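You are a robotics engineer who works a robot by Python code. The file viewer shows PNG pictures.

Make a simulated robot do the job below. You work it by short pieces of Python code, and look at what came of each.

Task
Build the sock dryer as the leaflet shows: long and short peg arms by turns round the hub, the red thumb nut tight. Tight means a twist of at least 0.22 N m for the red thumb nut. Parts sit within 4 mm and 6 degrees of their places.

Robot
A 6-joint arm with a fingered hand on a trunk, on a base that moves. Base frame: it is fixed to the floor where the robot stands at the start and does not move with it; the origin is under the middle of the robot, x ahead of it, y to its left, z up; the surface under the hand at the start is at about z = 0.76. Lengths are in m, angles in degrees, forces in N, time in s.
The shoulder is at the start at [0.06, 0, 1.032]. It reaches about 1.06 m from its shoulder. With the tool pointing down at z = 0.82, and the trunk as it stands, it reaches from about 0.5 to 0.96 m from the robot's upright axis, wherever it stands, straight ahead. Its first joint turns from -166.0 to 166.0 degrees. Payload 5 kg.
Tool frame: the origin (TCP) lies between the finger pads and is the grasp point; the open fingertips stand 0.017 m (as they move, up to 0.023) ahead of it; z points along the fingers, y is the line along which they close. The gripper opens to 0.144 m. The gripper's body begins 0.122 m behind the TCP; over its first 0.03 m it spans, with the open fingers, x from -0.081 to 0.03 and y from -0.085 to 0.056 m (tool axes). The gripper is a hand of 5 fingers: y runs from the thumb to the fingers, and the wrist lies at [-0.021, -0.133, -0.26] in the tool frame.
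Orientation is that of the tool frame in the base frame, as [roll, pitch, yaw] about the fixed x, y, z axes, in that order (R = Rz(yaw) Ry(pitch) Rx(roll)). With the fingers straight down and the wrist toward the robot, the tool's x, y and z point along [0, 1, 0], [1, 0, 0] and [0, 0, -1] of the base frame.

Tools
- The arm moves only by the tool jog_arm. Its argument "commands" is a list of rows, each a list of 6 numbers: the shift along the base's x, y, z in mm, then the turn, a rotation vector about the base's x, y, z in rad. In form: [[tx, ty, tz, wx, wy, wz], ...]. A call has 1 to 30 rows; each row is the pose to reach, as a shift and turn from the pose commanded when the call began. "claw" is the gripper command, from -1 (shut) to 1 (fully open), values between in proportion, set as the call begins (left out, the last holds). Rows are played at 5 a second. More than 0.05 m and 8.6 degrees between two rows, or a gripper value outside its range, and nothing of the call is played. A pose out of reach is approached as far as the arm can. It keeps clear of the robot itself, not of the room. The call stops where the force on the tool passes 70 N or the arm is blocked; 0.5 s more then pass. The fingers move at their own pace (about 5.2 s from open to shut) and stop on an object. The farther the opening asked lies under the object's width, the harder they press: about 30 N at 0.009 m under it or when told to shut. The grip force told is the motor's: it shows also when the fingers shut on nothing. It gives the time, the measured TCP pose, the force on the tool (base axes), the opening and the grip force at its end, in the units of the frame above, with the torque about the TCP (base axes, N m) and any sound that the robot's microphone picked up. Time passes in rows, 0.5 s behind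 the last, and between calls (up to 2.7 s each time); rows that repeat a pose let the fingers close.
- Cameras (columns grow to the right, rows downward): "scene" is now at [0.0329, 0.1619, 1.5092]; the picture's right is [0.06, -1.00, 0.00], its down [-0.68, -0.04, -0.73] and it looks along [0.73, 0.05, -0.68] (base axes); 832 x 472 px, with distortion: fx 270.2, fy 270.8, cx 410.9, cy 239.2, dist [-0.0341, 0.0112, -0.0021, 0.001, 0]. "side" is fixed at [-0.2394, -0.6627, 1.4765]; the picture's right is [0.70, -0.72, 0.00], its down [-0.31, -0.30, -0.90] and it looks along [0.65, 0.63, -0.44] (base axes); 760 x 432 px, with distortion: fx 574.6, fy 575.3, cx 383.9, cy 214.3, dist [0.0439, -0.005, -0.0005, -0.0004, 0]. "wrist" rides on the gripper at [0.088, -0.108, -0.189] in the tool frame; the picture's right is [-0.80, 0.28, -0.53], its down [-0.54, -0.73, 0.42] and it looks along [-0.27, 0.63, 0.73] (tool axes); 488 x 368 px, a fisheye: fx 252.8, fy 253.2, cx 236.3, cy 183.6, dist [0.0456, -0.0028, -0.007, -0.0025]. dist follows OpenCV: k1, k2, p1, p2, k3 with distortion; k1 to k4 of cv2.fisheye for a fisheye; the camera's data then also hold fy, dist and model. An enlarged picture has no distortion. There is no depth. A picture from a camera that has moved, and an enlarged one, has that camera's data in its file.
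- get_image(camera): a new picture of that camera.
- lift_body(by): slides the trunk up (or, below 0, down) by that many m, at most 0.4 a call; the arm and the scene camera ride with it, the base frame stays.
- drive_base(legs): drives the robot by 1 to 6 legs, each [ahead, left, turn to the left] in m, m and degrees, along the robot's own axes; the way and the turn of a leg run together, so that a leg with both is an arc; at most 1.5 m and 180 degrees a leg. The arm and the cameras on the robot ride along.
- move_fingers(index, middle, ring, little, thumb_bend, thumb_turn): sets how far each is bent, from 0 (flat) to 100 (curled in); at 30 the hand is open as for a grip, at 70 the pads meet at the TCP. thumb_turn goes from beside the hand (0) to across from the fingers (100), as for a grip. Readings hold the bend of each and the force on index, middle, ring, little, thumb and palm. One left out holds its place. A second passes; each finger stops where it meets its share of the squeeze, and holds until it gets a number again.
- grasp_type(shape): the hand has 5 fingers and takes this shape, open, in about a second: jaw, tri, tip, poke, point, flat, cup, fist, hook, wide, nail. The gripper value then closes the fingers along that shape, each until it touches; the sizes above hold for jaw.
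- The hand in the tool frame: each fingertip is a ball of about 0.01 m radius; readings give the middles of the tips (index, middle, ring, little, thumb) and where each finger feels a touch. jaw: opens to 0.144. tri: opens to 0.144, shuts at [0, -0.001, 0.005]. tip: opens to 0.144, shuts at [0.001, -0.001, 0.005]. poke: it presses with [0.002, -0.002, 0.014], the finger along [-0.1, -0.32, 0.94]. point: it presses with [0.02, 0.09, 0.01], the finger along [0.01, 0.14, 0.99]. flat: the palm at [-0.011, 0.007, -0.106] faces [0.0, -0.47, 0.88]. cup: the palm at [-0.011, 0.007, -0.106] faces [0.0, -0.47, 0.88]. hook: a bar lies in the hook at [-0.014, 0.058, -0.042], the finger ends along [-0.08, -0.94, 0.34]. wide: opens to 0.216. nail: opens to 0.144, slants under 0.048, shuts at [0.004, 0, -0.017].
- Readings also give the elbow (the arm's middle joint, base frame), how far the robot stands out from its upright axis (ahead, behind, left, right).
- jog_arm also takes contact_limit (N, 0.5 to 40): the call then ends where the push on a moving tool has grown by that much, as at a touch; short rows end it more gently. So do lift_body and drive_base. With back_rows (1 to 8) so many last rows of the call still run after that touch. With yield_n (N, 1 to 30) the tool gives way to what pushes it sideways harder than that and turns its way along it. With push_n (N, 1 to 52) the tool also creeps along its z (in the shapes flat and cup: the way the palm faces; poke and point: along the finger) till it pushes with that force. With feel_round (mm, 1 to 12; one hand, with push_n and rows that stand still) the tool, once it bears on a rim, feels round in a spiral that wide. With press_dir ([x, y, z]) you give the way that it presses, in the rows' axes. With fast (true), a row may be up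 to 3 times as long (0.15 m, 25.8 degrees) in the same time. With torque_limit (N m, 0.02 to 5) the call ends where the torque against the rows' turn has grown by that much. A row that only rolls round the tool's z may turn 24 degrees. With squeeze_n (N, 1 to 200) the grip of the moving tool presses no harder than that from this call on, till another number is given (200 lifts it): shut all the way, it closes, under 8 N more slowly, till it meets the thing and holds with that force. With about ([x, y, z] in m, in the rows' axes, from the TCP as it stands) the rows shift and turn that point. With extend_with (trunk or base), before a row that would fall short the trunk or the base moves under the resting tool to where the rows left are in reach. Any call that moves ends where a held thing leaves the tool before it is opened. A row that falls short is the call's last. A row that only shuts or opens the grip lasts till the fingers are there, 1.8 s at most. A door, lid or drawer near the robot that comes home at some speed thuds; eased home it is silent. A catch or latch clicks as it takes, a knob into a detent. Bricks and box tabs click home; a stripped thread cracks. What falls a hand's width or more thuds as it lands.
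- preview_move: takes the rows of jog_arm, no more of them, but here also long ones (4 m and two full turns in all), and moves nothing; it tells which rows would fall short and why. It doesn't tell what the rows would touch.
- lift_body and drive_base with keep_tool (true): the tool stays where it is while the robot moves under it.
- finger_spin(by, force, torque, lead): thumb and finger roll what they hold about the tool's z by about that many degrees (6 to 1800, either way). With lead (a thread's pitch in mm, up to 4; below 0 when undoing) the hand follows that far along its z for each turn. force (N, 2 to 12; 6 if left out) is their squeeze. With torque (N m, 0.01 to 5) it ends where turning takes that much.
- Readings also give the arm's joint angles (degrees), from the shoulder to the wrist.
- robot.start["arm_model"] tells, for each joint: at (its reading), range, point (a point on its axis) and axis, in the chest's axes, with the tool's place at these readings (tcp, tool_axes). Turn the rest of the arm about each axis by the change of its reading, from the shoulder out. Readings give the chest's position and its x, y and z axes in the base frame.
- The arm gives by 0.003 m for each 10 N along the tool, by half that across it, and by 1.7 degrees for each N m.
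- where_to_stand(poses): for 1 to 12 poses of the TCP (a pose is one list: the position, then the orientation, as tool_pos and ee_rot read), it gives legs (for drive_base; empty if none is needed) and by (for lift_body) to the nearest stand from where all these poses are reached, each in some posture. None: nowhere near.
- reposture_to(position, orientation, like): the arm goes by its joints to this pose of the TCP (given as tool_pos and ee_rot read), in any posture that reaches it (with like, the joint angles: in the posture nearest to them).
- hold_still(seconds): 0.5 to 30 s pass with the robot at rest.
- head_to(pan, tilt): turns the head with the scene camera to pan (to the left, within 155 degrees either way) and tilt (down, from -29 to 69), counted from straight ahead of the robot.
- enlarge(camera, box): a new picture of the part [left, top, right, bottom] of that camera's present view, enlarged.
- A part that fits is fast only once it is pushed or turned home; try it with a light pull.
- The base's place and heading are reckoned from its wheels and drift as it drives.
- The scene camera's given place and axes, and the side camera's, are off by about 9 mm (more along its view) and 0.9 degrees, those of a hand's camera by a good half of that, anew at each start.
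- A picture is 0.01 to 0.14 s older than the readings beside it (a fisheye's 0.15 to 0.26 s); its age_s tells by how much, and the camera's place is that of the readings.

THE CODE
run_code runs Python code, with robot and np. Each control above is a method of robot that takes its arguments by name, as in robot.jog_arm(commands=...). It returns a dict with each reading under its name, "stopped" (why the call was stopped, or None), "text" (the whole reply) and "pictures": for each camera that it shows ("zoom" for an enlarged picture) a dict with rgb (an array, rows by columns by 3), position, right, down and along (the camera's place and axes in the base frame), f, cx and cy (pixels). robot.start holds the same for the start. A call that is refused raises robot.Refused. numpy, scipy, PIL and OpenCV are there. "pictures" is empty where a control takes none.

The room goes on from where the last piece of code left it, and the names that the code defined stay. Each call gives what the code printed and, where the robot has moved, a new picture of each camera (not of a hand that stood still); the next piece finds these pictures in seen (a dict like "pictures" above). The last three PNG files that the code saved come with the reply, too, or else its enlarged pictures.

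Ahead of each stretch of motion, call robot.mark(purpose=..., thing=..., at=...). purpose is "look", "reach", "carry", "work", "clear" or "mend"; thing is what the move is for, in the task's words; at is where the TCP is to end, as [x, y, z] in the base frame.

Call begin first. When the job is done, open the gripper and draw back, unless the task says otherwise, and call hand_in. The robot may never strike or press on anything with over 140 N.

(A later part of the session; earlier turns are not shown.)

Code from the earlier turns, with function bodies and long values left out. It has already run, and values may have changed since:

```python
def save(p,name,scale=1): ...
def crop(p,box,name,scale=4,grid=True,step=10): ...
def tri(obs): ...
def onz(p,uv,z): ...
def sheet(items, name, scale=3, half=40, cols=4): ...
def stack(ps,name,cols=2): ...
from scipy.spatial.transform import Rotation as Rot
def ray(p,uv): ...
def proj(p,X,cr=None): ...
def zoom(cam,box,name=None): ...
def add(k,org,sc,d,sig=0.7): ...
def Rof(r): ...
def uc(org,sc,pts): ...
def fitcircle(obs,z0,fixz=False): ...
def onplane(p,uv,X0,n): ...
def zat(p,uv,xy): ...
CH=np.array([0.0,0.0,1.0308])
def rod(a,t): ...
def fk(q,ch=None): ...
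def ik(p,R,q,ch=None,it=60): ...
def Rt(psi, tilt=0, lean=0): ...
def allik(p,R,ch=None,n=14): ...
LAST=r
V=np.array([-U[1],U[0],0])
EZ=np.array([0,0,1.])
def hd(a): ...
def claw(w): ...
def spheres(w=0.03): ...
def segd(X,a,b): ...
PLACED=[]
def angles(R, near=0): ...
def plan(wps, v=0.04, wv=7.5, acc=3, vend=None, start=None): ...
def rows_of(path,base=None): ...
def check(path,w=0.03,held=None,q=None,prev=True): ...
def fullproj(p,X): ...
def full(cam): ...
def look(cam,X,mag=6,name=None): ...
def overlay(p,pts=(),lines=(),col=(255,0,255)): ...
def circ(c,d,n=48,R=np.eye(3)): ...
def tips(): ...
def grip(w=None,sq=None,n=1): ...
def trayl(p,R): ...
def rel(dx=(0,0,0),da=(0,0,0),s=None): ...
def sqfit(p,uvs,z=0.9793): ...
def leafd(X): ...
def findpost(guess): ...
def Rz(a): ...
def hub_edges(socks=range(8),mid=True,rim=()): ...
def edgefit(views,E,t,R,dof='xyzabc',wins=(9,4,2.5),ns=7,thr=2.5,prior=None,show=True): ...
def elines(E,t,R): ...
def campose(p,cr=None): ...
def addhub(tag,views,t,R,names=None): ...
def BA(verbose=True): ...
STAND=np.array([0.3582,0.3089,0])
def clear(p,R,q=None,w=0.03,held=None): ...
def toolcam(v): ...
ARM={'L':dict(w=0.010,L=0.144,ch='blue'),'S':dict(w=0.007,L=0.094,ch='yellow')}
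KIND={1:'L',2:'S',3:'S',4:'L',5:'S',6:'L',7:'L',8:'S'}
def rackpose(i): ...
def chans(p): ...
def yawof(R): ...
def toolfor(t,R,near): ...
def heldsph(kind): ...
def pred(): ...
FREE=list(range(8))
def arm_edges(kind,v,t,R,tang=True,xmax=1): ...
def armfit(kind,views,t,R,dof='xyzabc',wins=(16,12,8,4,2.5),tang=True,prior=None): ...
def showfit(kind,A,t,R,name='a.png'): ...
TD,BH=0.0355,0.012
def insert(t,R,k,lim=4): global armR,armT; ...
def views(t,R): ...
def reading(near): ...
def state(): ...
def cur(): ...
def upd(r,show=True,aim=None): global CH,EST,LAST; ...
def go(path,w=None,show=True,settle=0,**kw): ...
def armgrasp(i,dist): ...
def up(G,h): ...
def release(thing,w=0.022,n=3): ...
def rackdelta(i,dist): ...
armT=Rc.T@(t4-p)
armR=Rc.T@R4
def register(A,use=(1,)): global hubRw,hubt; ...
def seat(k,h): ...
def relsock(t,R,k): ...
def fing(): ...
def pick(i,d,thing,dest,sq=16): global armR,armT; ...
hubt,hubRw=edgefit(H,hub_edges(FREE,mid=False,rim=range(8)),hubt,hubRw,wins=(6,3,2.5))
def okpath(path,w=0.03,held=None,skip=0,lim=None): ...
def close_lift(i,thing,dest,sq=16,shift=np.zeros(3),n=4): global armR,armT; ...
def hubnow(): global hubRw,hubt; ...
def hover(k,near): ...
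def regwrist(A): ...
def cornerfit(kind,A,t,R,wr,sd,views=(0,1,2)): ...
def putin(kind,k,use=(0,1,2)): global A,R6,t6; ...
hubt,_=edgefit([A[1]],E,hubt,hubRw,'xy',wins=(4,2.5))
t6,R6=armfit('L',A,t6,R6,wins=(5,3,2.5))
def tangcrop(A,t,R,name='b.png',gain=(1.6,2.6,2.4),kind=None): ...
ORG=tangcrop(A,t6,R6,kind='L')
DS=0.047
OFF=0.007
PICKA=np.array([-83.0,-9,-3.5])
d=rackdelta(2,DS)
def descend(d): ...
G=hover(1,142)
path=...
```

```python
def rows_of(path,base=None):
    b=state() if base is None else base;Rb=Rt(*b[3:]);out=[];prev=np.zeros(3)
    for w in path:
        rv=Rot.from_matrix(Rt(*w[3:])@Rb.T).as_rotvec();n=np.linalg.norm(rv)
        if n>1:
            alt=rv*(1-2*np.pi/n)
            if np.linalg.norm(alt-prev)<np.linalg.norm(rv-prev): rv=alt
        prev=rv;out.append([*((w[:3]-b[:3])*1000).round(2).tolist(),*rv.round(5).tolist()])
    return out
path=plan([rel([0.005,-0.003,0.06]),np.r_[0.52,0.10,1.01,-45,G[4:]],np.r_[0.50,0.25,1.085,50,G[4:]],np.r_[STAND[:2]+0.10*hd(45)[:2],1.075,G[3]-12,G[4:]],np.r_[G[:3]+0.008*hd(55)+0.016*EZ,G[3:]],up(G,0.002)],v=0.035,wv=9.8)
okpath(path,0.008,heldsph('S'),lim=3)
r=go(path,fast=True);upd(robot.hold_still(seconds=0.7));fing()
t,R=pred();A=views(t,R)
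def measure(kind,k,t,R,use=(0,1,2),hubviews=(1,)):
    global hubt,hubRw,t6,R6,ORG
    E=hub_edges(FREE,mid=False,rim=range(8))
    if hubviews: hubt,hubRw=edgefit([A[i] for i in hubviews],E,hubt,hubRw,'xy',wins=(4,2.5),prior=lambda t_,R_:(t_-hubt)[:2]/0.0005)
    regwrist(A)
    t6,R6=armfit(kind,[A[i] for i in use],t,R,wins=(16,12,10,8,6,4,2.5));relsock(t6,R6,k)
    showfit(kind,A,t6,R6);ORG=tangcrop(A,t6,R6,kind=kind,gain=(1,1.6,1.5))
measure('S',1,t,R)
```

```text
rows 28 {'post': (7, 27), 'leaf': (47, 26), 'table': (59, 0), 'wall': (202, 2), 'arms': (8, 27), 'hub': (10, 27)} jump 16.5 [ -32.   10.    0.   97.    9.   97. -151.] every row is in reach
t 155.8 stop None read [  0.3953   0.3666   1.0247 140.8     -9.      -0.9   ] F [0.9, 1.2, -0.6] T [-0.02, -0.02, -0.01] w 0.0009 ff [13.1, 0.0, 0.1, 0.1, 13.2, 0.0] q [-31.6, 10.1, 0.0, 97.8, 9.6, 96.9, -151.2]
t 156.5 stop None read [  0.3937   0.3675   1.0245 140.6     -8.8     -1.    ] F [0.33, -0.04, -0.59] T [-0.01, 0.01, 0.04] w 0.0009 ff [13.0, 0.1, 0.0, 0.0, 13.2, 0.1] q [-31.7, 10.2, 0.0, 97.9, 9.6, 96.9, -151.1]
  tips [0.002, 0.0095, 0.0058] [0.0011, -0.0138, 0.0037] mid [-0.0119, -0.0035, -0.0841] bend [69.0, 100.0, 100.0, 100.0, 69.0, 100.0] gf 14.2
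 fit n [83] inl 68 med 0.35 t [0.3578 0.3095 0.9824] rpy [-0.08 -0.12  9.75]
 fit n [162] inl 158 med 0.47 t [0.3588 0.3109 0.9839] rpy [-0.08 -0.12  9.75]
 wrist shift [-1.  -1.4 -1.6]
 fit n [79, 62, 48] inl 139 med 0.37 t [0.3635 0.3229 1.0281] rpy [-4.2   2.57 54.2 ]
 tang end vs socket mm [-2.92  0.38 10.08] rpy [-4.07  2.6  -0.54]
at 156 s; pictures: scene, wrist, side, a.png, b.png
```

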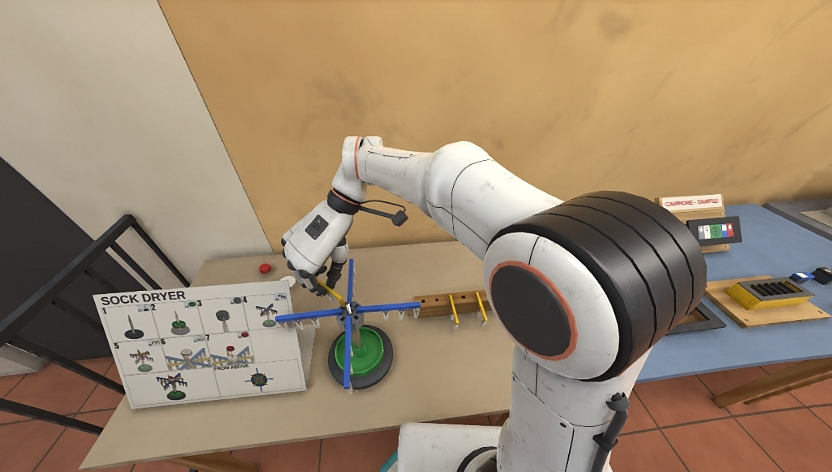

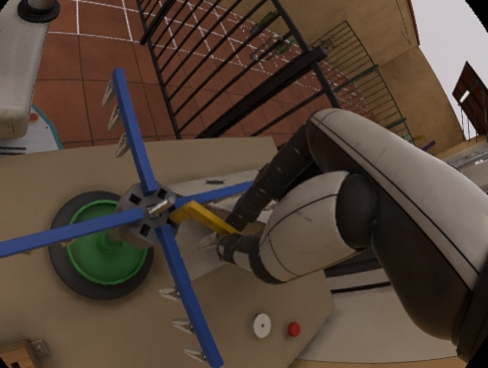

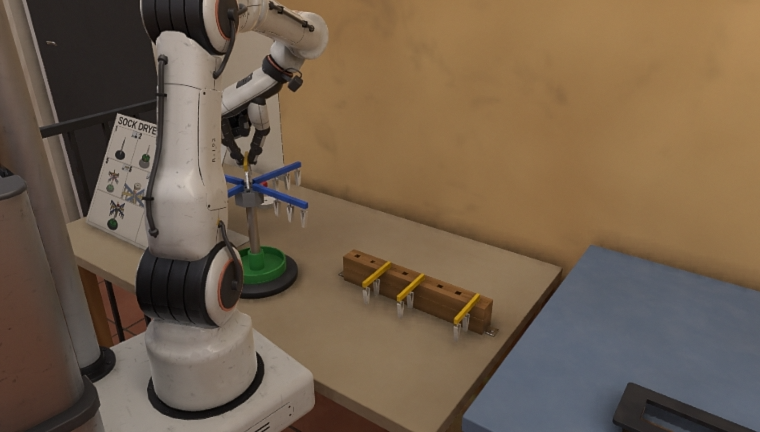

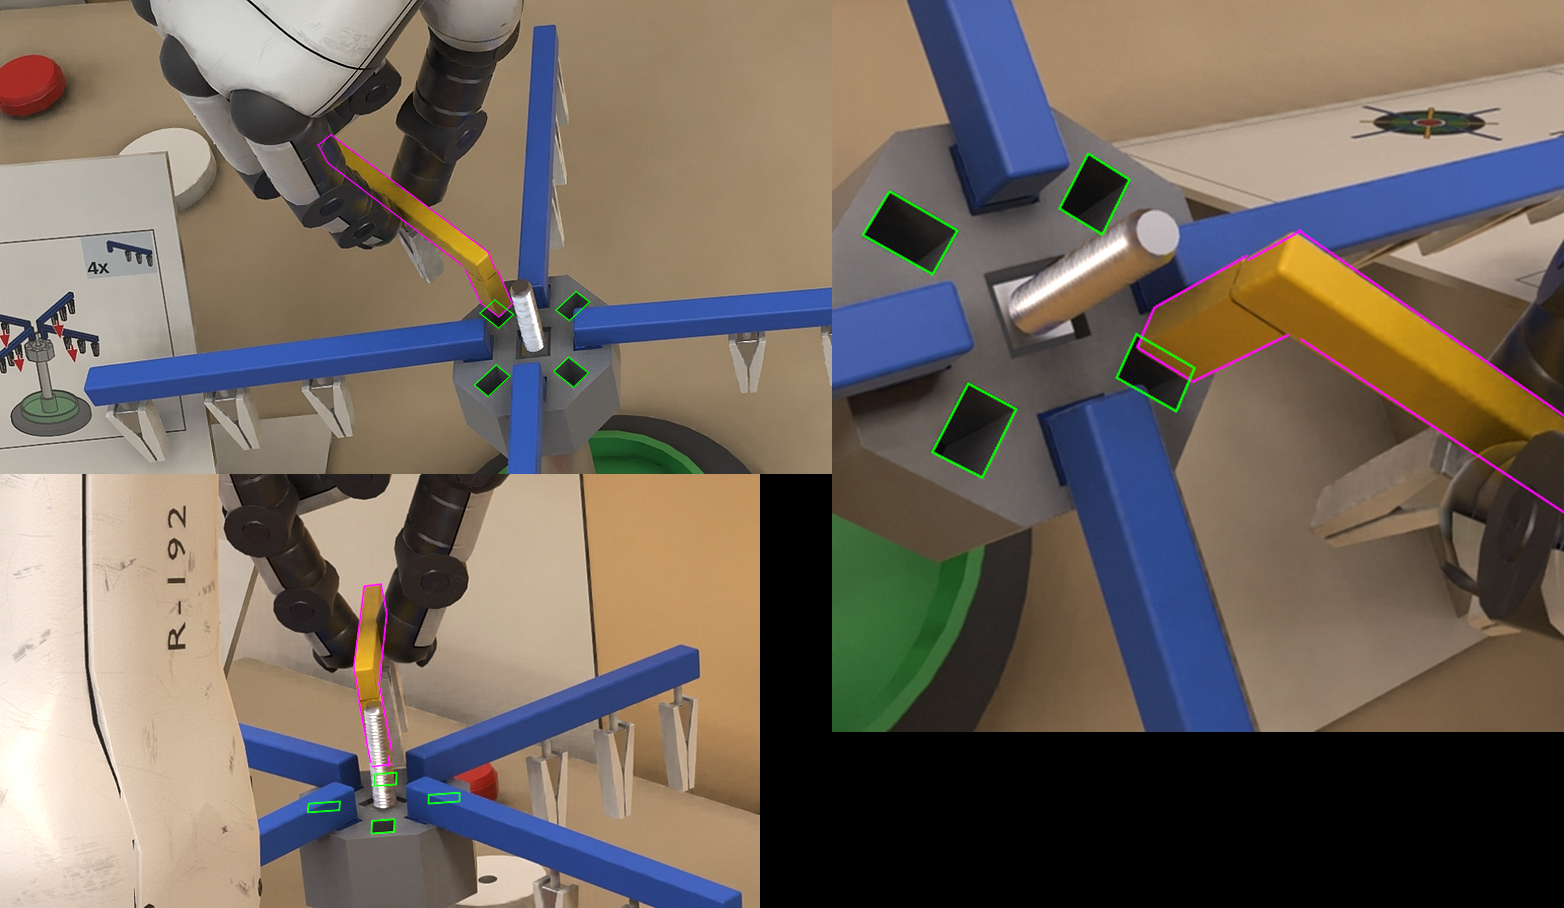

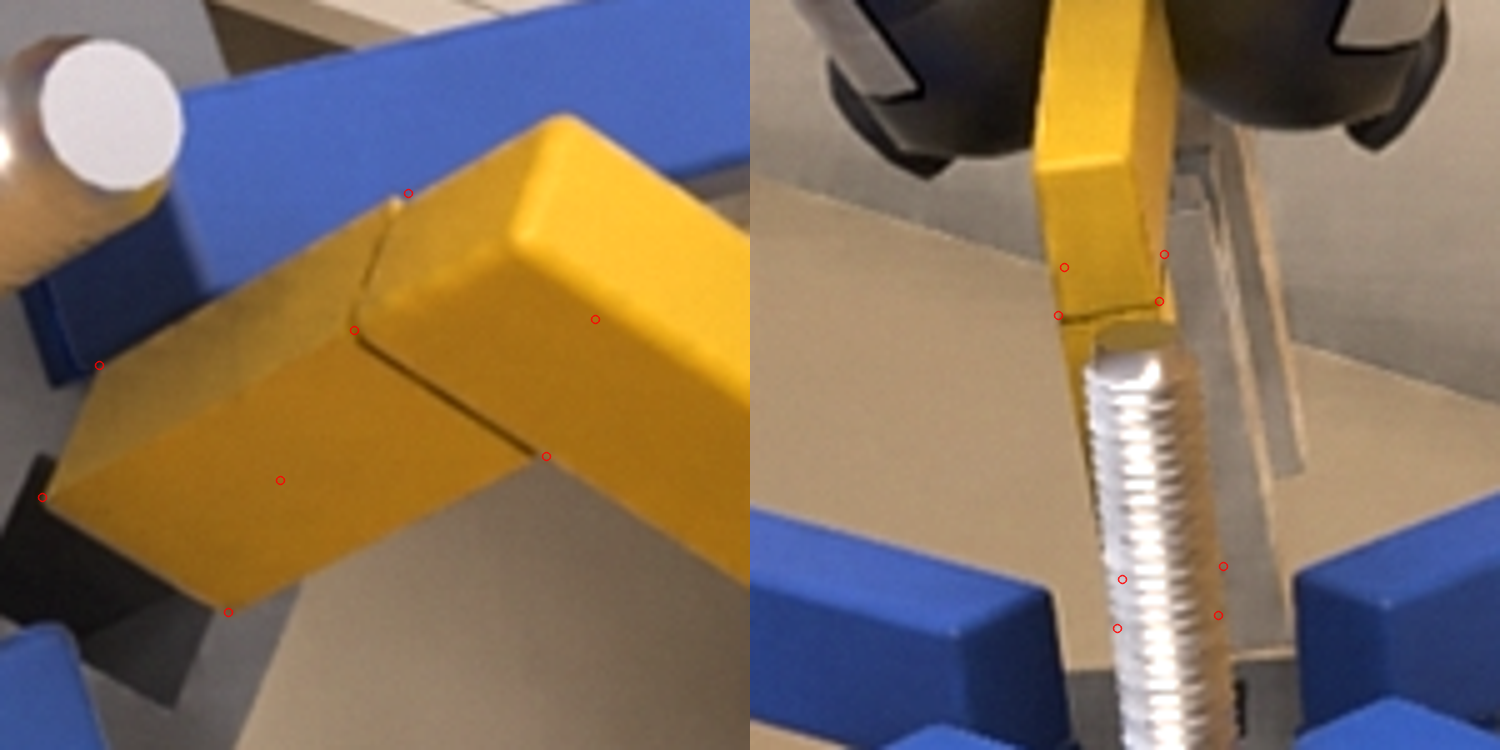

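```python
def insert(t,R,k,lim=4):
    global armT,armR
    p,Rc=cur();armT=Rc.T@(t-p);armR=Rc.T@R;h=relsock(t,R,k)[2]
    s=state();G1=toolfor(*seat(k,min(h,0.0055)),s[3]);G2=toolfor(*seat(k,-0.0238),s[3])
    n=int(np.ceil((G1[2]-G2[2]-0.003)/0.004))
    path=[s+(G1-s)*0.55,G1,up(G1,-0.0015)]+list(np.linspace(up(G1,-0.0035),up(G2,0.002),n+1))+[G2]
    return go(np.array(path),contact_limit=lim)
r=putin('S',1)
```

```text
tang end vs socket mm [-2.92  0.38 10.08] rpy [-4.07  2.6  -0.54]
t 159.2 stop None read [  0.3968   0.367    0.9926 140.5    -11.      -5.4   ] F [0.2, 0.0, 1.2] T [0.02, -0.01, -0.01] w 0.0025 ff [12.8, 0.1, 0.1, 0.0, 12.9, 0.0] q [-29.1, 12.2, 0.0, 101.6, 15.4, 94.6, -158.0]
 fit n [146] inl 135 med 0.47 t [0.3575 0.3111 0.9822] rpy [-0.08 -0.12  9.75]
 wrist shift [ 0.3 -1.6  0.2]
 fit n [53, 45, 25] inl 95 med 0.41 t [0.3656 0.3217 0.9957] rpy [ 1.16  0.94 54.4 ]
 tang end vs socket mm [ -1.66   1.42 -22.3 ] rpy [ 1.3   0.97 -0.35]
at 159 s; pictures: scene, wrist, side, a.png
```

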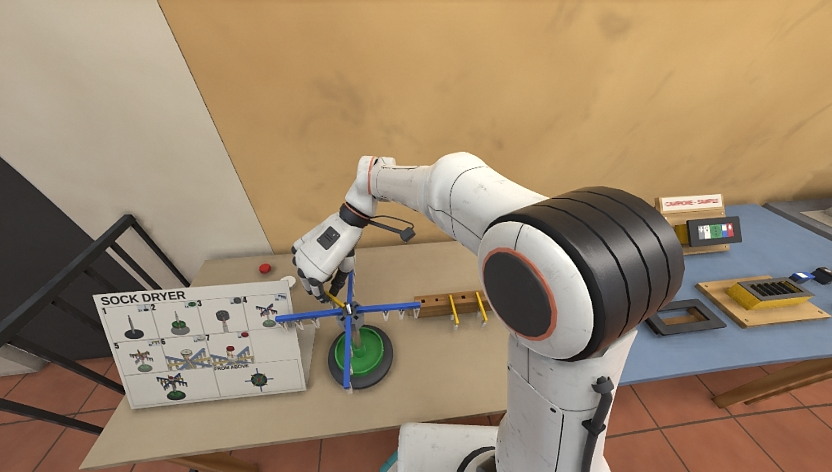

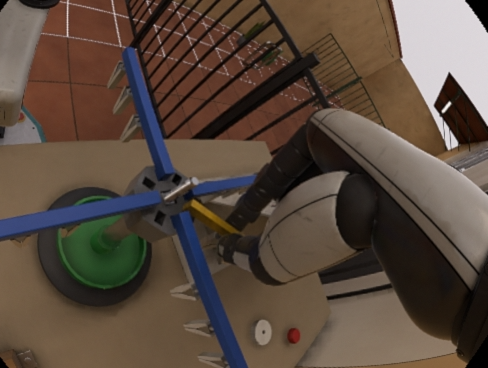

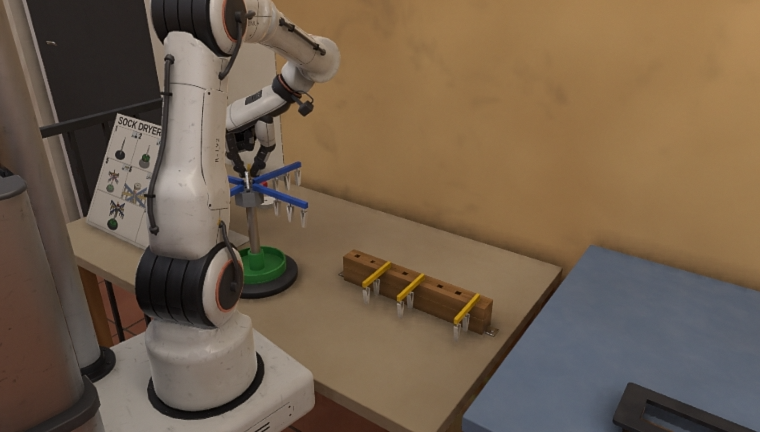

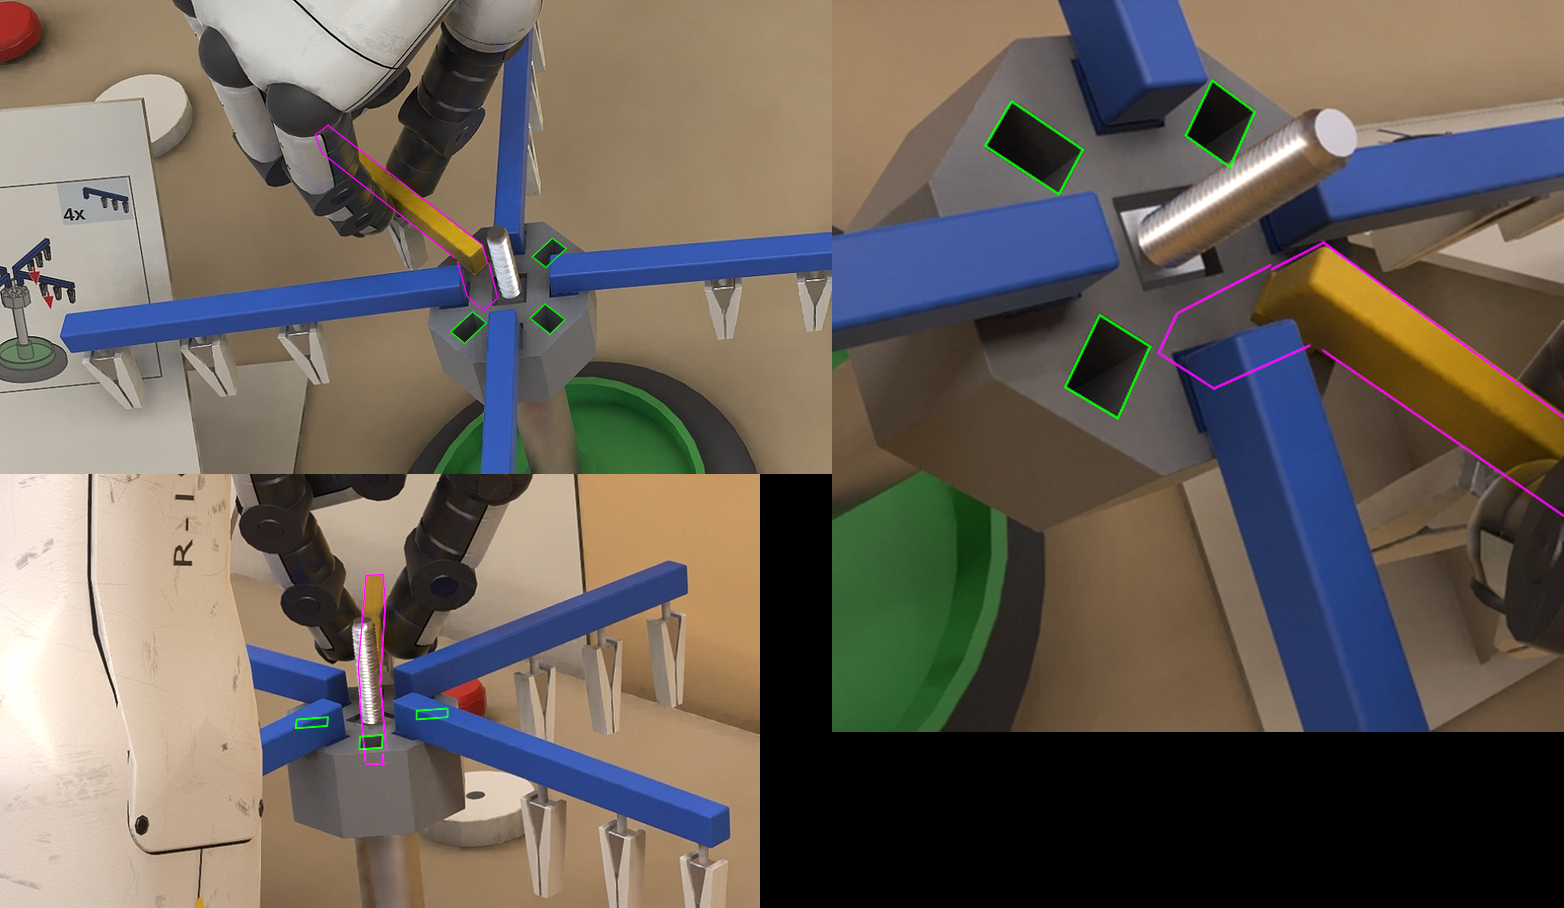

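```python
PLACED.append((55,0.11))
PICKA=np.array([-83.5,-5,-4.3]);PINCH=np.array([0.001,-0.001,0.0045])
G=armgrasp(3,DS)
path=plan([rel(0.04*EZ),np.r_[0.47,0.28,1.06,70,-7,-4],np.r_[0.49,0.08,1.02,-40,-5,-4],up(G,0.075),up(G,0.025)],wv=9.8)
okpath(np.vstack([path,G]),0.04,skip=3)
release('short peg arm',w=0.040,n=4);fing()
robot.mark(purpose='reach',thing='short peg arm',at=G[:3].round(4).tolist())
r=go(path,settle=1,fast=True);fing()
d=rackdelta(3,DS)
H=hubnow()
```

```text
rows 29 {'post': (64, 3), 'leaf': (75, 3), 'table': (53, 28), 'wall': (219, 25), 'arms': (35, 28), 'hub': (69, 3)} jump 18.3 [-27.  17.   0. 121. -63.  82. 108.] every row is in reach
t 161.2 stop None read [  0.3969   0.3668   0.9928 140.5    -11.1     -5.4   ] F [-0.09, 0.01, -0.19] T [0.01, 0.03, 0.03] w 0.0413 ff [0.1, 0.0, 0.0, 0.1, 0.0, 0.0] q [-29.1, 12.1, 0.0, 101.7, 15.4, 94.6, -158.0]
  tips [0.001, 0.0303, 0.0054] [-0.0005, -0.0308, 0.0038] mid [-0.0121, -0.0047, -0.0669] bend [58.0, 93.0, 95.0, 96.0, 58.0, 100.0] gf 0.0
t 167.2 stop None read [  0.4718   0.048    0.8566 -83.7     -5.1     -4.3   ] F [-0.1, 0.0, 0.1] T [-0.04, -0.01, -0.02] w 0.0413 ff [0.0, 0.0, 0.0, 0.0, 0.1, 0.1] q [-26.6, 13.9, 0.0, 120.4, -63.5, 85.2, 105.0]
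  tips [0.001, 0.0303, 0.0054] [-0.0005, -0.0308, 0.0038] mid [-0.0121, -0.0047, -0.0669] bend [58.0, 93.0, 95.0, 96.0, 58.0, 100.0] gf 0.1
 fit n [23] inl 14 med 0.69 t [0.5251 0.0601 0.8352] rpy [   0.      2.21 -170.49]
 seen-known [0.  2.7 0. ] toolcam-est [-1.7  0.3 -2.3] delta cam [  2.2   2.4 -22.6] delta est [  0.5   0.1 -24.9]
 fit n [126, 66] inl 184 med 0.25 t [0.3576 0.3093 0.9826] rpy [ 0.14 -0.2   9.78]
at 167 s; pictures: scene, wrist, side, a.png
```

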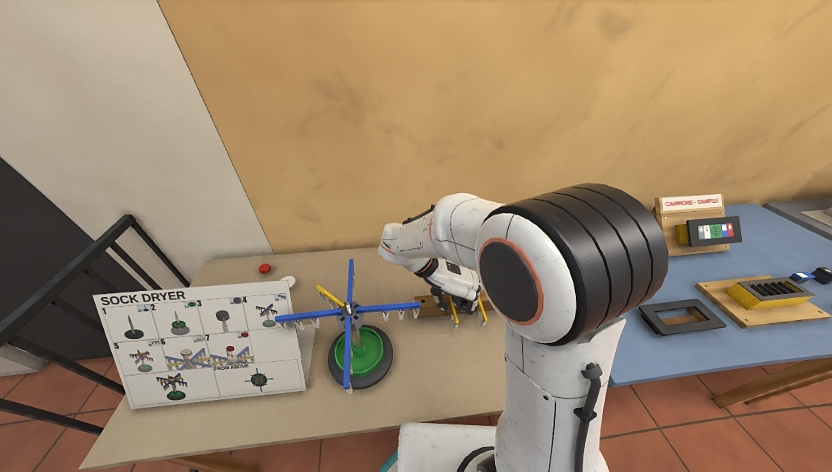

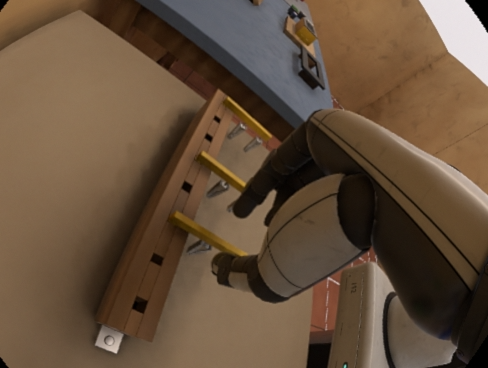

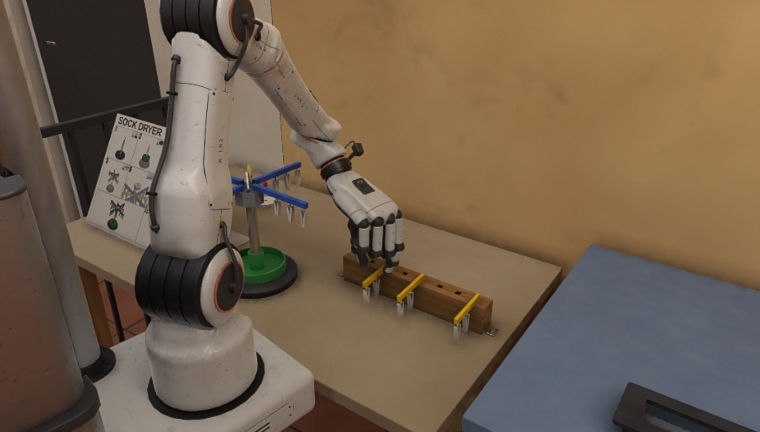

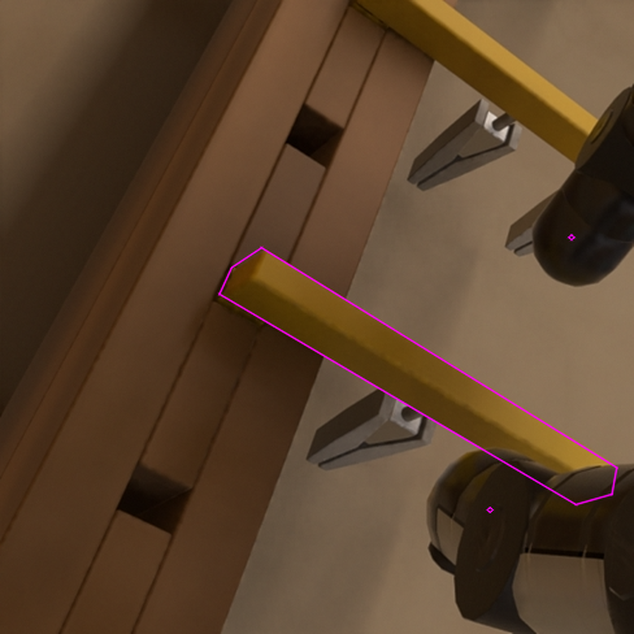

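```python
descend(d)
t4,R4,A=close_lift(3,'short peg arm',STAND+0.0675*hd(145)+0.995*EZ,sq=14,n=7)
G=hover(3,-128);print(G)
def path3(start=None): return plan([np.r_[0.45,0.08,1.06,-88,G[4:]],np.r_[0.33,0.25,1.085,-105,G[4:]+[0,5]],np.r_[STAND[:2]+0.085*hd(152)[:2],1.075,G[3]+5,G[4:]+[0,4]],np.r_[G[:3]+0.006*hd(145)+0.016*EZ,G[3:]],up(G,0.002)],v=0.035,start=start)
CH0=CH.copy()
for dz in (0,0.1):
    CH=CH0+dz*EZ;check(path3(rel(0.1*EZ)),0.008,heldsph('S'),prev=False)
CH=CH0
```

```text
t 168.7 stop None read [  0.4735   0.0497   0.833  -83.7     -5.1     -4.3   ] F [-0.3, 0.4, -0.1] T [0.0, 0.01, -0.04] w 0.0413 ff [0.0, 0.0, 0.0, 0.1, 0.0, 0.1] q [-26.7, 16.5, 0.0, 120.9, -63.0, 82.1, 108.3]
  tips [0.001, 0.0303, 0.0054] [-0.0005, -0.0308, 0.0038] mid [-0.0121, -0.0047, -0.0669] bend [58.0, 93.0, 95.0, 96.0, 58.0, 100.0] gf 0.2
t 171.7 stop None read [  0.4734   0.0493   0.8335 -83.8     -5.3     -4.4   ] F [-0.31, -0.74, 0.42] T [-0.02, 0.0, -0.07] w 0.0 ff [17.9, 0.0, 0.0, 0.1, 15.9, 0.0] q [-26.7, 16.4, 0.0, 120.9, -63.0, 82.2, 108.2]
  tips [0.0028, 0.0039, 0.0053] [0.0, -0.0184, 0.0043] mid [-0.0129, -0.0043, -0.0833] bend [68.0, 100.0, 100.0, 100.0, 67.0, 100.0] gf 13.8
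t 172.8 stop stopped in row 3: the force on the tool changed by as much as was asked; the commanded pose now lies on the row's line, as far along as the tool got read [  0.4733   0.049    0.8354 -83.8     -5.3     -4.4   ] F [0.5, -1.7, -0.5] T [0.01, 0.01, -0.08] w 0.0 ff [17.7, 0.1, 0.1, 0.0, 15.8, 0.0] q [-26.7, 16.3, 0.0, 120.9, -63.0, 82.4, 108.0] stopped in row 3: the force on the tool changed by as much as was asked; the commanded pose now lies on the row's line, as far along as the tool got
  tips [0.0028, 0.0039, 0.0053] [0.001, -0.0176, 0.0035] mid [-0.0118, -0.0031, -0.0843] bend [68.0, 100.0, 100.0, 100.0, 67.0, 100.0] gf 14.1
 fit n [35, 39] inl 53 med 0.64 t [0.5324 0.0633 0.8298] rpy [   7.98   -4.76 -173.34]
in hand before [ 0.0519 -0.0016 -0.0069] now [ 0.0606 -0.0078 -0.0006]
[   0.2885    0.3488    1.0245 -125.5951   -0.5582    3.8582]
rows 17 clear {'post': (7, 16), 'leaf': (113, 16), 'table': (129, 0), 'wall': (219, 0), 'arms': (9, 16), 'hub': (10, 16)} qend [-58.  15.   0.  90. -50. 139. 131.] max joint step 16.2
rows 17 clear {'post': (7, 16), 'leaf': (113, 16), 'table': (129, 0), 'wall': (219, 0), 'arms': (9, 16), 'hub': (10, 16)} qend [-58.  19.   0.  99. -37. 117. 144.] max joint step 6.1
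at 173 s; pictures: scene, wrist, side, a.png
```

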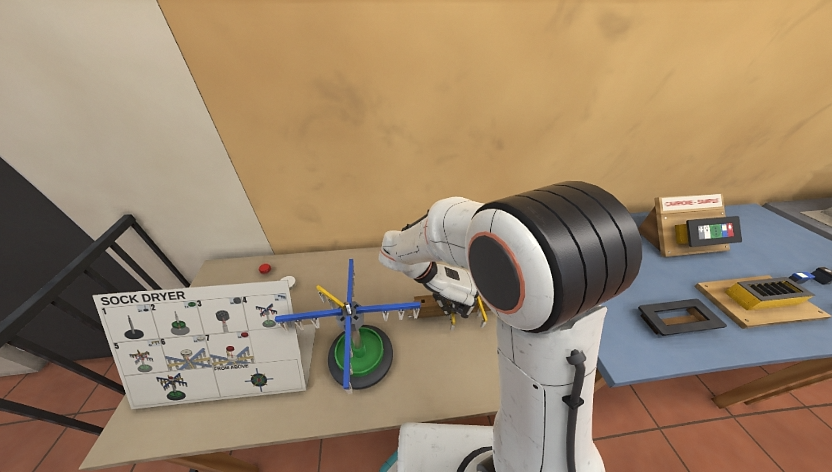

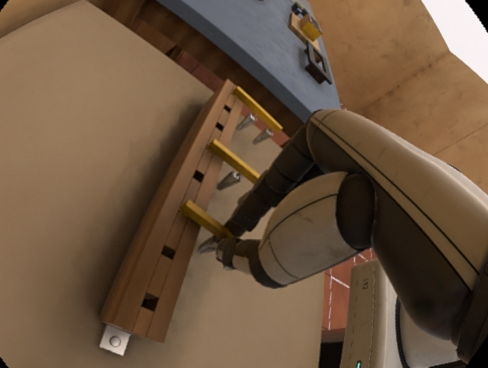

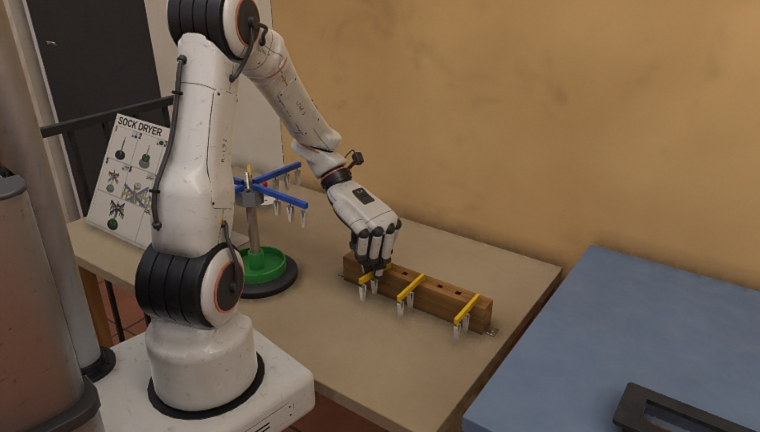

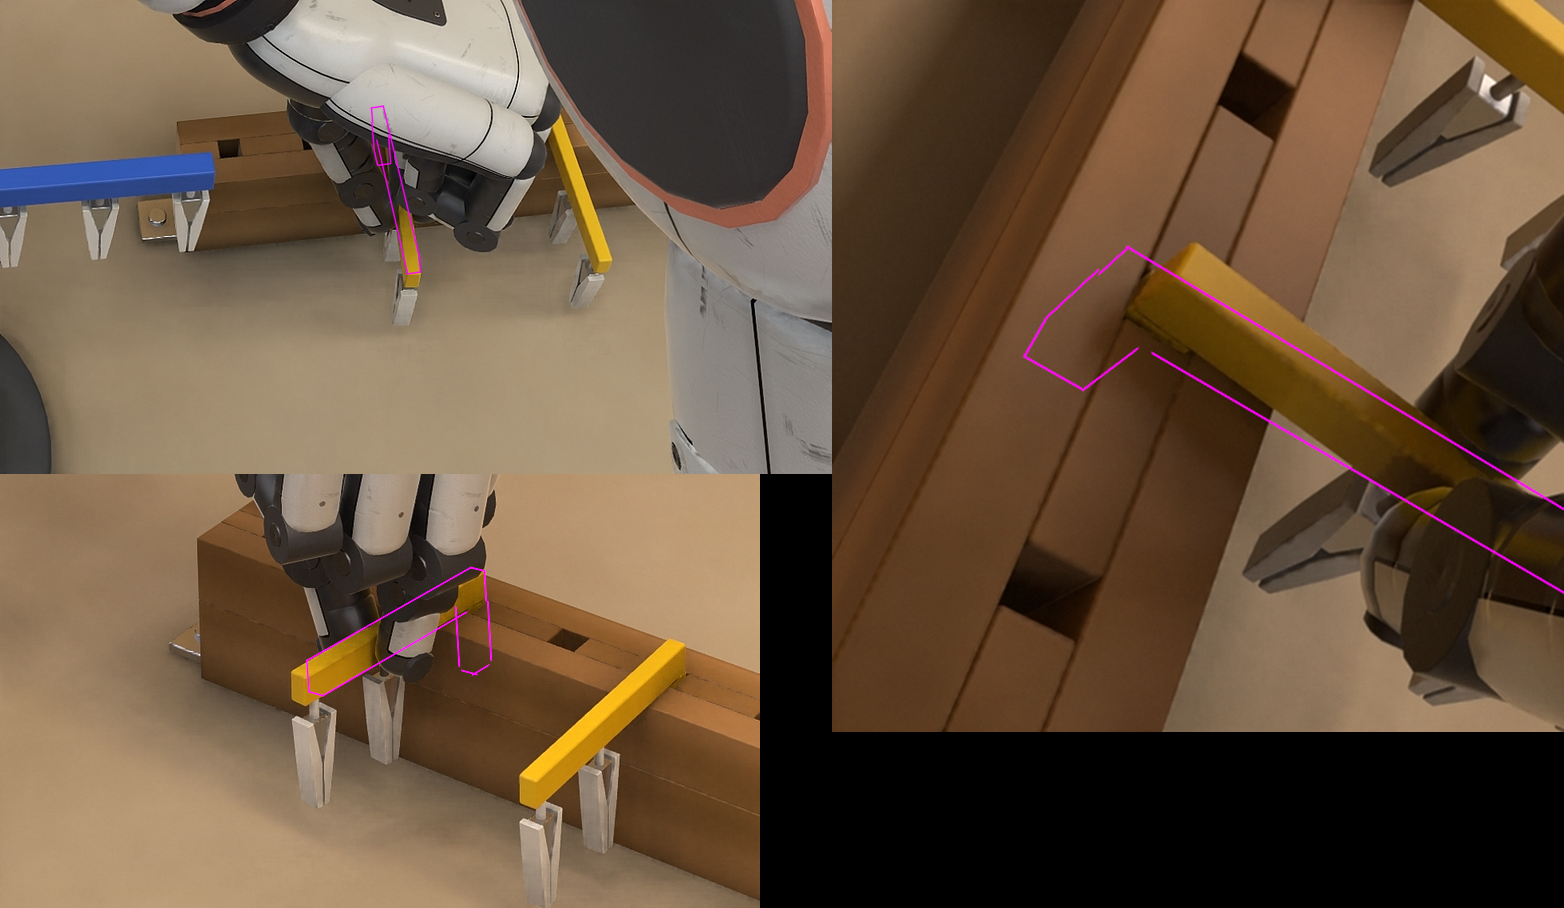

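```python
t0,R0r=rackpose(3)
t4,R4=armfit('S',A[:2],t0,Rz(-5)@R0r,'bc',tang=False,wins=(10,6,4,2.5))
p,Rc=cur();mid=(np.array(LAST['fingertips'][0])+LAST['fingertips'][4])/2
print(LAST['touch'],mid,((t0+R0r@[0.052,0,-0.0057])-(p+Rc@mid))*1000,((t0+R0r@[0.052,0,-0.0057])-(t4+R4@[0.052,0,-0.0057]))*1000)
showfit('S',A,t4,R4)
```

```text
fit n [33, 49] inl 44 med 0.9 t [0.5251 0.0575 0.8352] rpy [  -0.21   -0.85 -176.91]
[[0.0034, -0.0017, 0.0048], None, None, None, [0.0003, -0.0095, 0.0048]] [ 0.0019 -0.0069  0.0044] [ 0.0112 -6.7034 -2.8698] [ 0.9745 -5.7652 -2.776 ]
at 173 s; pictures: a.png
```

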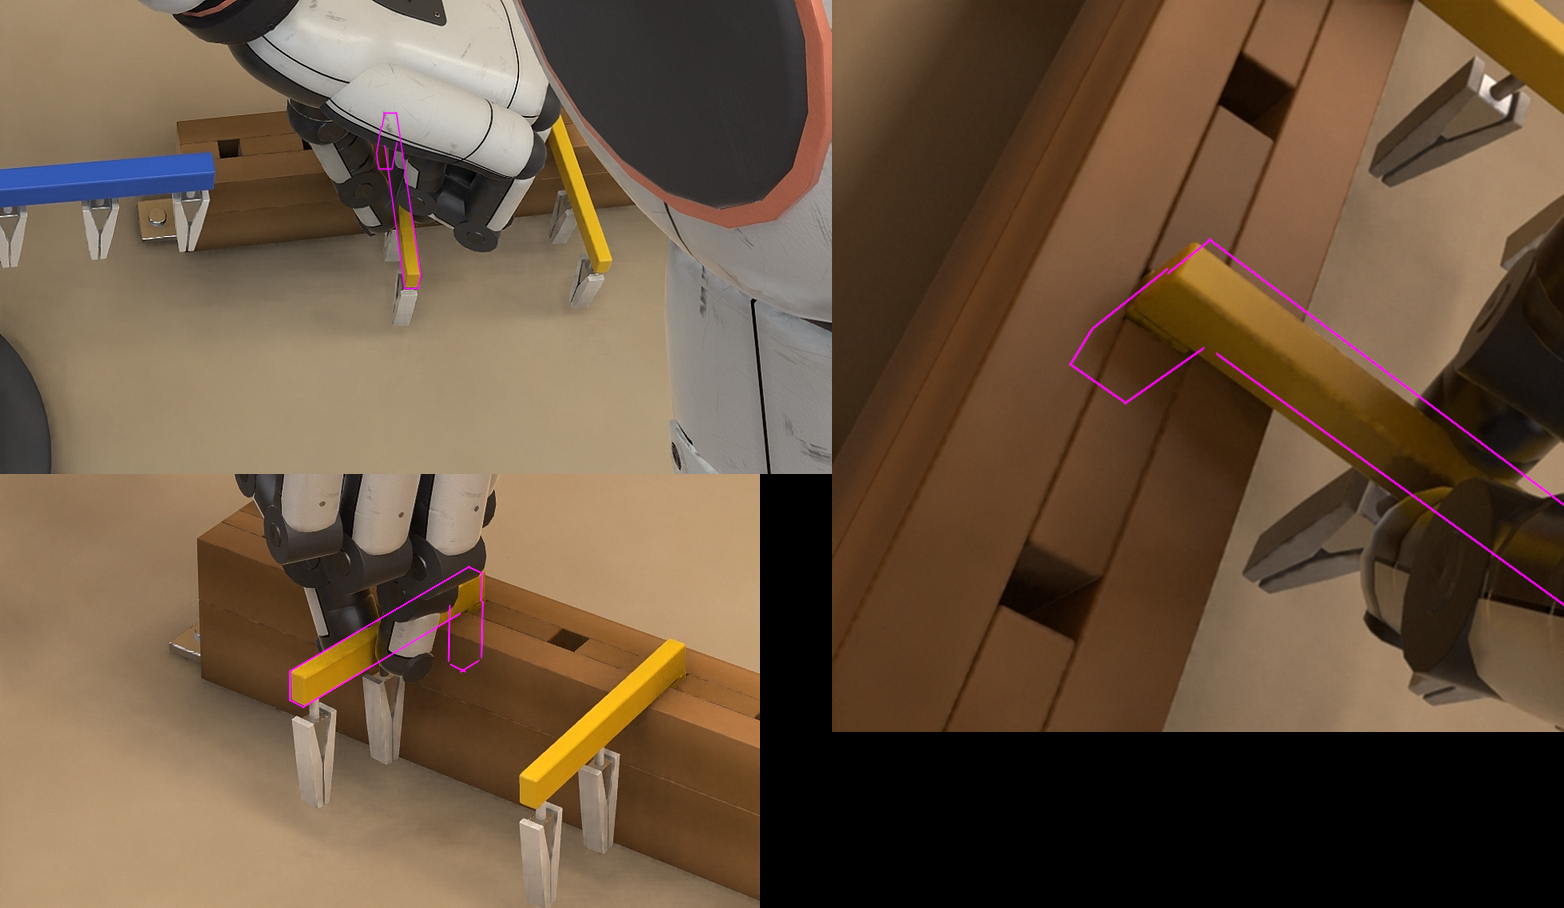

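```python
sh=np.array([0.001,-0.0063,-0.0008])
robot.mark(purpose='mend',thing='short peg arm',at=rel(sh)[:3].round(4).tolist())
r=go(np.array([rel(sh*0.5),rel(sh)]));fing()
def lift(i,thing,dest,axis=None):
    global armT,armR
    t,R=rackpose(i)
    robot.mark(purpose='carry',thing=thing,at=np.round(dest,4).tolist())
    p,Rc=cur();armT=Rc.T@(t-p);armR=Rc.T@R
    r=go(plan([rel((R[:,2] if axis is None else axis)*0.03)],v=0.005,acc=1),contact_limit=7);fing()
    assert not r['stopped']
    t,R=pred();A=[look(c_,t+R@[x_,0,-0.02],m) for c_,m,x_ in [('scene',6,0.06),('side',6,0.06),('wrist',4.5,0.015)]]
    t1,R1=t.copy(),R.copy()
    t,R=armfit(KIND[i],A[:2],t,R,tang=False,prior=lambda t,R:np.r_[(t-t1)/0.002,Rot.from_matrix(R1.T@R).as_rotvec()/[0.015,0.05,0.08]])
    p,Rc=cur();print('in hand before',armT,'now',Rc.T@(t-p));armT=Rc.T@(t-p);armR=Rc.T@R
    showfit(KIND[i],A,t,R)
    return t,R,A
t4,R4,A=lift(3,'short peg arm',STAND+0.0675*hd(145)+0.995*EZ,EZ)
```

```text
t 173.7 stop None read [  0.4747   0.0436   0.8342 -83.6     -5.2     -4.2   ] F [0.5, -0.2, 0.6] T [0.01, 0.02, -0.03] w 0.0 ff [16.7, 0.0, 0.0, 0.1, 16.3, 0.0] q [-26.0, 16.1, 0.0, 121.1, -63.2, 81.8, 107.8]
  tips [0.0028, 0.0039, 0.0053] [-0.0001, -0.0183, 0.0037] mid [-0.0118, -0.0031, -0.0843] bend [69.0, 100.0, 100.0, 100.0, 67.0, 100.0] gf 13.9
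t 175.5 stop None read [  0.476    0.042    0.8655 -83.6     -5.      -4.2   ] F [0.4, 0.0, 0.2] T [-0.03, 0.0, 0.05] w 0.0 ff [16.8, 0.0, 0.0, 0.0, 16.7, 0.1] q [-25.9, 12.8, 0.0, 120.3, -63.9, 85.8, 103.4]
  tips [0.0028, 0.0039, 0.0053] [-0.0015, -0.0183, 0.0047] mid [-0.0118, -0.0031, -0.0843] bend [69.0, 100.0, 100.0, 100.0, 67.0, 100.0] gf 14.1
 fit n [47, 43] inl 62 med 0.77 t [0.525  0.0587 0.8681] rpy [   0.61    1.03 -167.74]
in hand before [ 0.0516 -0.0084 -0.0061] now [ 0.0511 -0.0098 -0.0088]
at 176 s; pictures: scene, wrist, side, a.png
```

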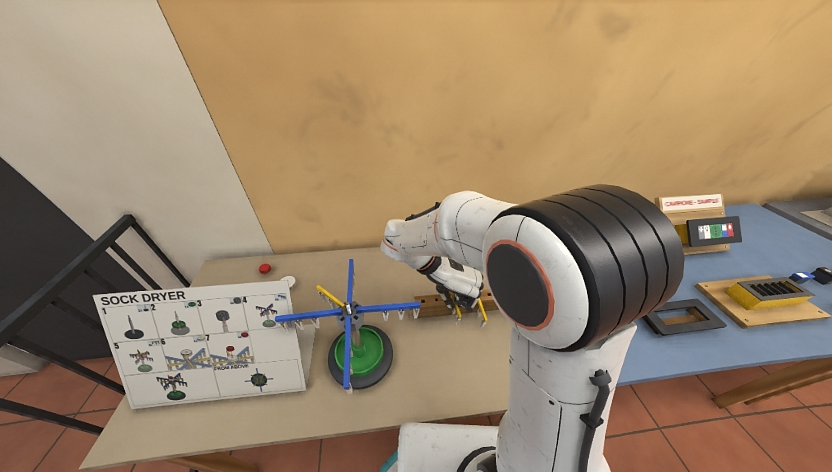

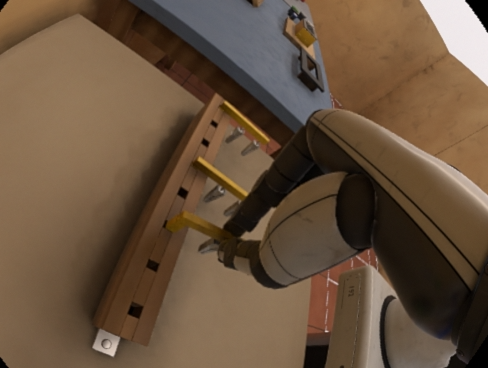

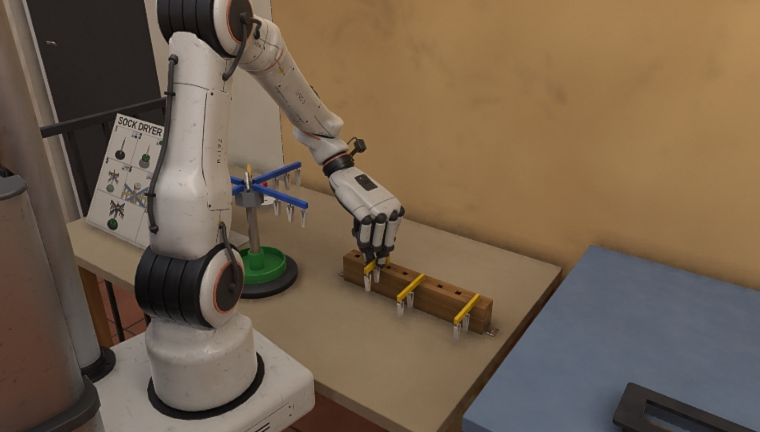

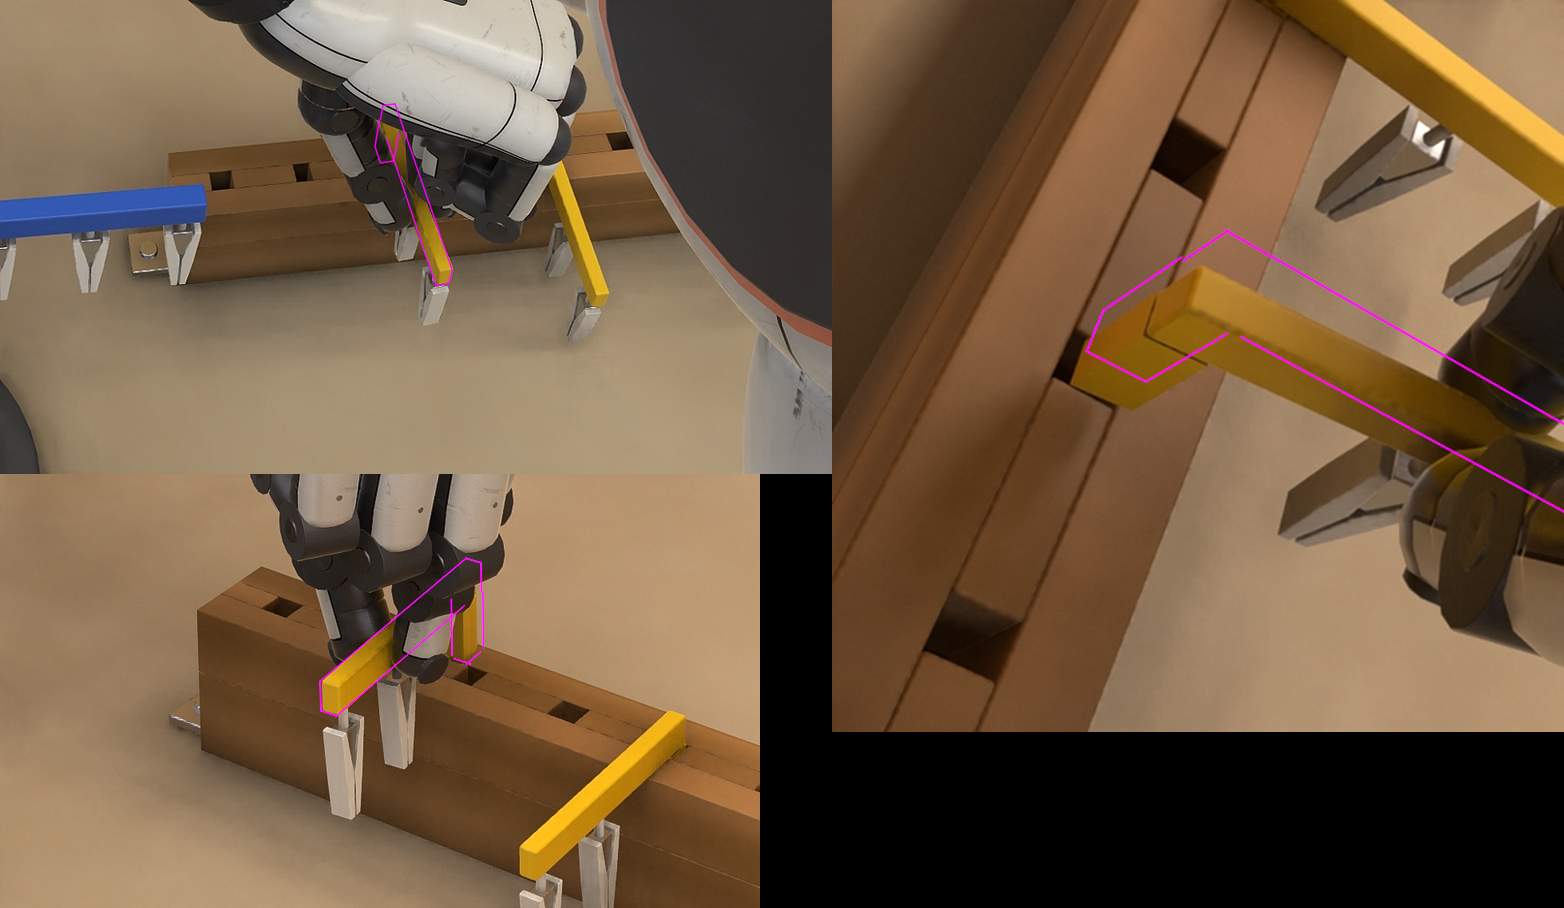

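```python
def wristcorners(kind,A,t,R,pts,views=(0,1)):
    w=ARM[kind]['w']/2;X=np.array([[0,-w,-TD],[.01,-w,-TD],[0,w,-TD],[0,-w,-BH],[0,w,-BH],[.01,-w,-BH]]);u=uc((-832/1.5,0),1.5,pts)
    f=lambda t,R:(proj(A[2],t+X@R.T)-u).ravel()
    t,R=armfit(kind,[A[i] for i in views],t,R,wins=(12,10,8,6,4,2.5),prior=lambda t,R:f(t,R)/1.5);print(f(t,R).round(1));return t,R
t4,R4=wristcorners('S',A,t4,R4,[(1071,383),(1130,409),(1084,347),(1146,334),(1157,294),(1208,364)])
p,Rc=cur();armT=Rc.T@(t4-p);armR=Rc.T@R4;print(armT)
showfit('S',A,t4,R4)
def hover(k,near,h=0.016):
    t,R=seat(k,h);return toolfor(t+R[:,0]*0.003,R,near)
G=hover(3,-128,0.014);print(G)
for dz in (0,0.08):
    CH=CH0+dz*EZ;check(path3(rel(0.08*EZ)),0.008,heldsph('S'),prev=False)
CH=CH0
```

```text
fit n [43, 59] inl 83 med 0.43 t [0.5253 0.0626 0.8663] rpy [   1.38    0.4  -165.07]
[ -0.8  -7.    0.5  -6.3   0.6 -11.4  -0.3  -6.9   2.2 -10.2   1.   -6.9]
[ 0.0519 -0.0137 -0.0073]
[   0.2948    0.3458    1.0307 -133.6863   -5.7778   -2.732 ]
rows 17 clear {'post': (7, 16), 'leaf': (115, 16), 'table': (140, 0), 'wall': (217, 0), 'arms': (14, 16), 'hub': (17, 16)} qend [-53.  19.   0.  85. -55. 153. 121.] max joint step 13.6
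rows 17 clear {'post': (7, 16), 'leaf': (115, 16), 'table': (140, 0), 'wall': (217, 0), 'arms': (14, 16), 'hub': (17, 16)} qend [-53.  23.   0.  92. -39. 132. 135.] max joint step 7.9
at 176 s; pictures: a.png
```

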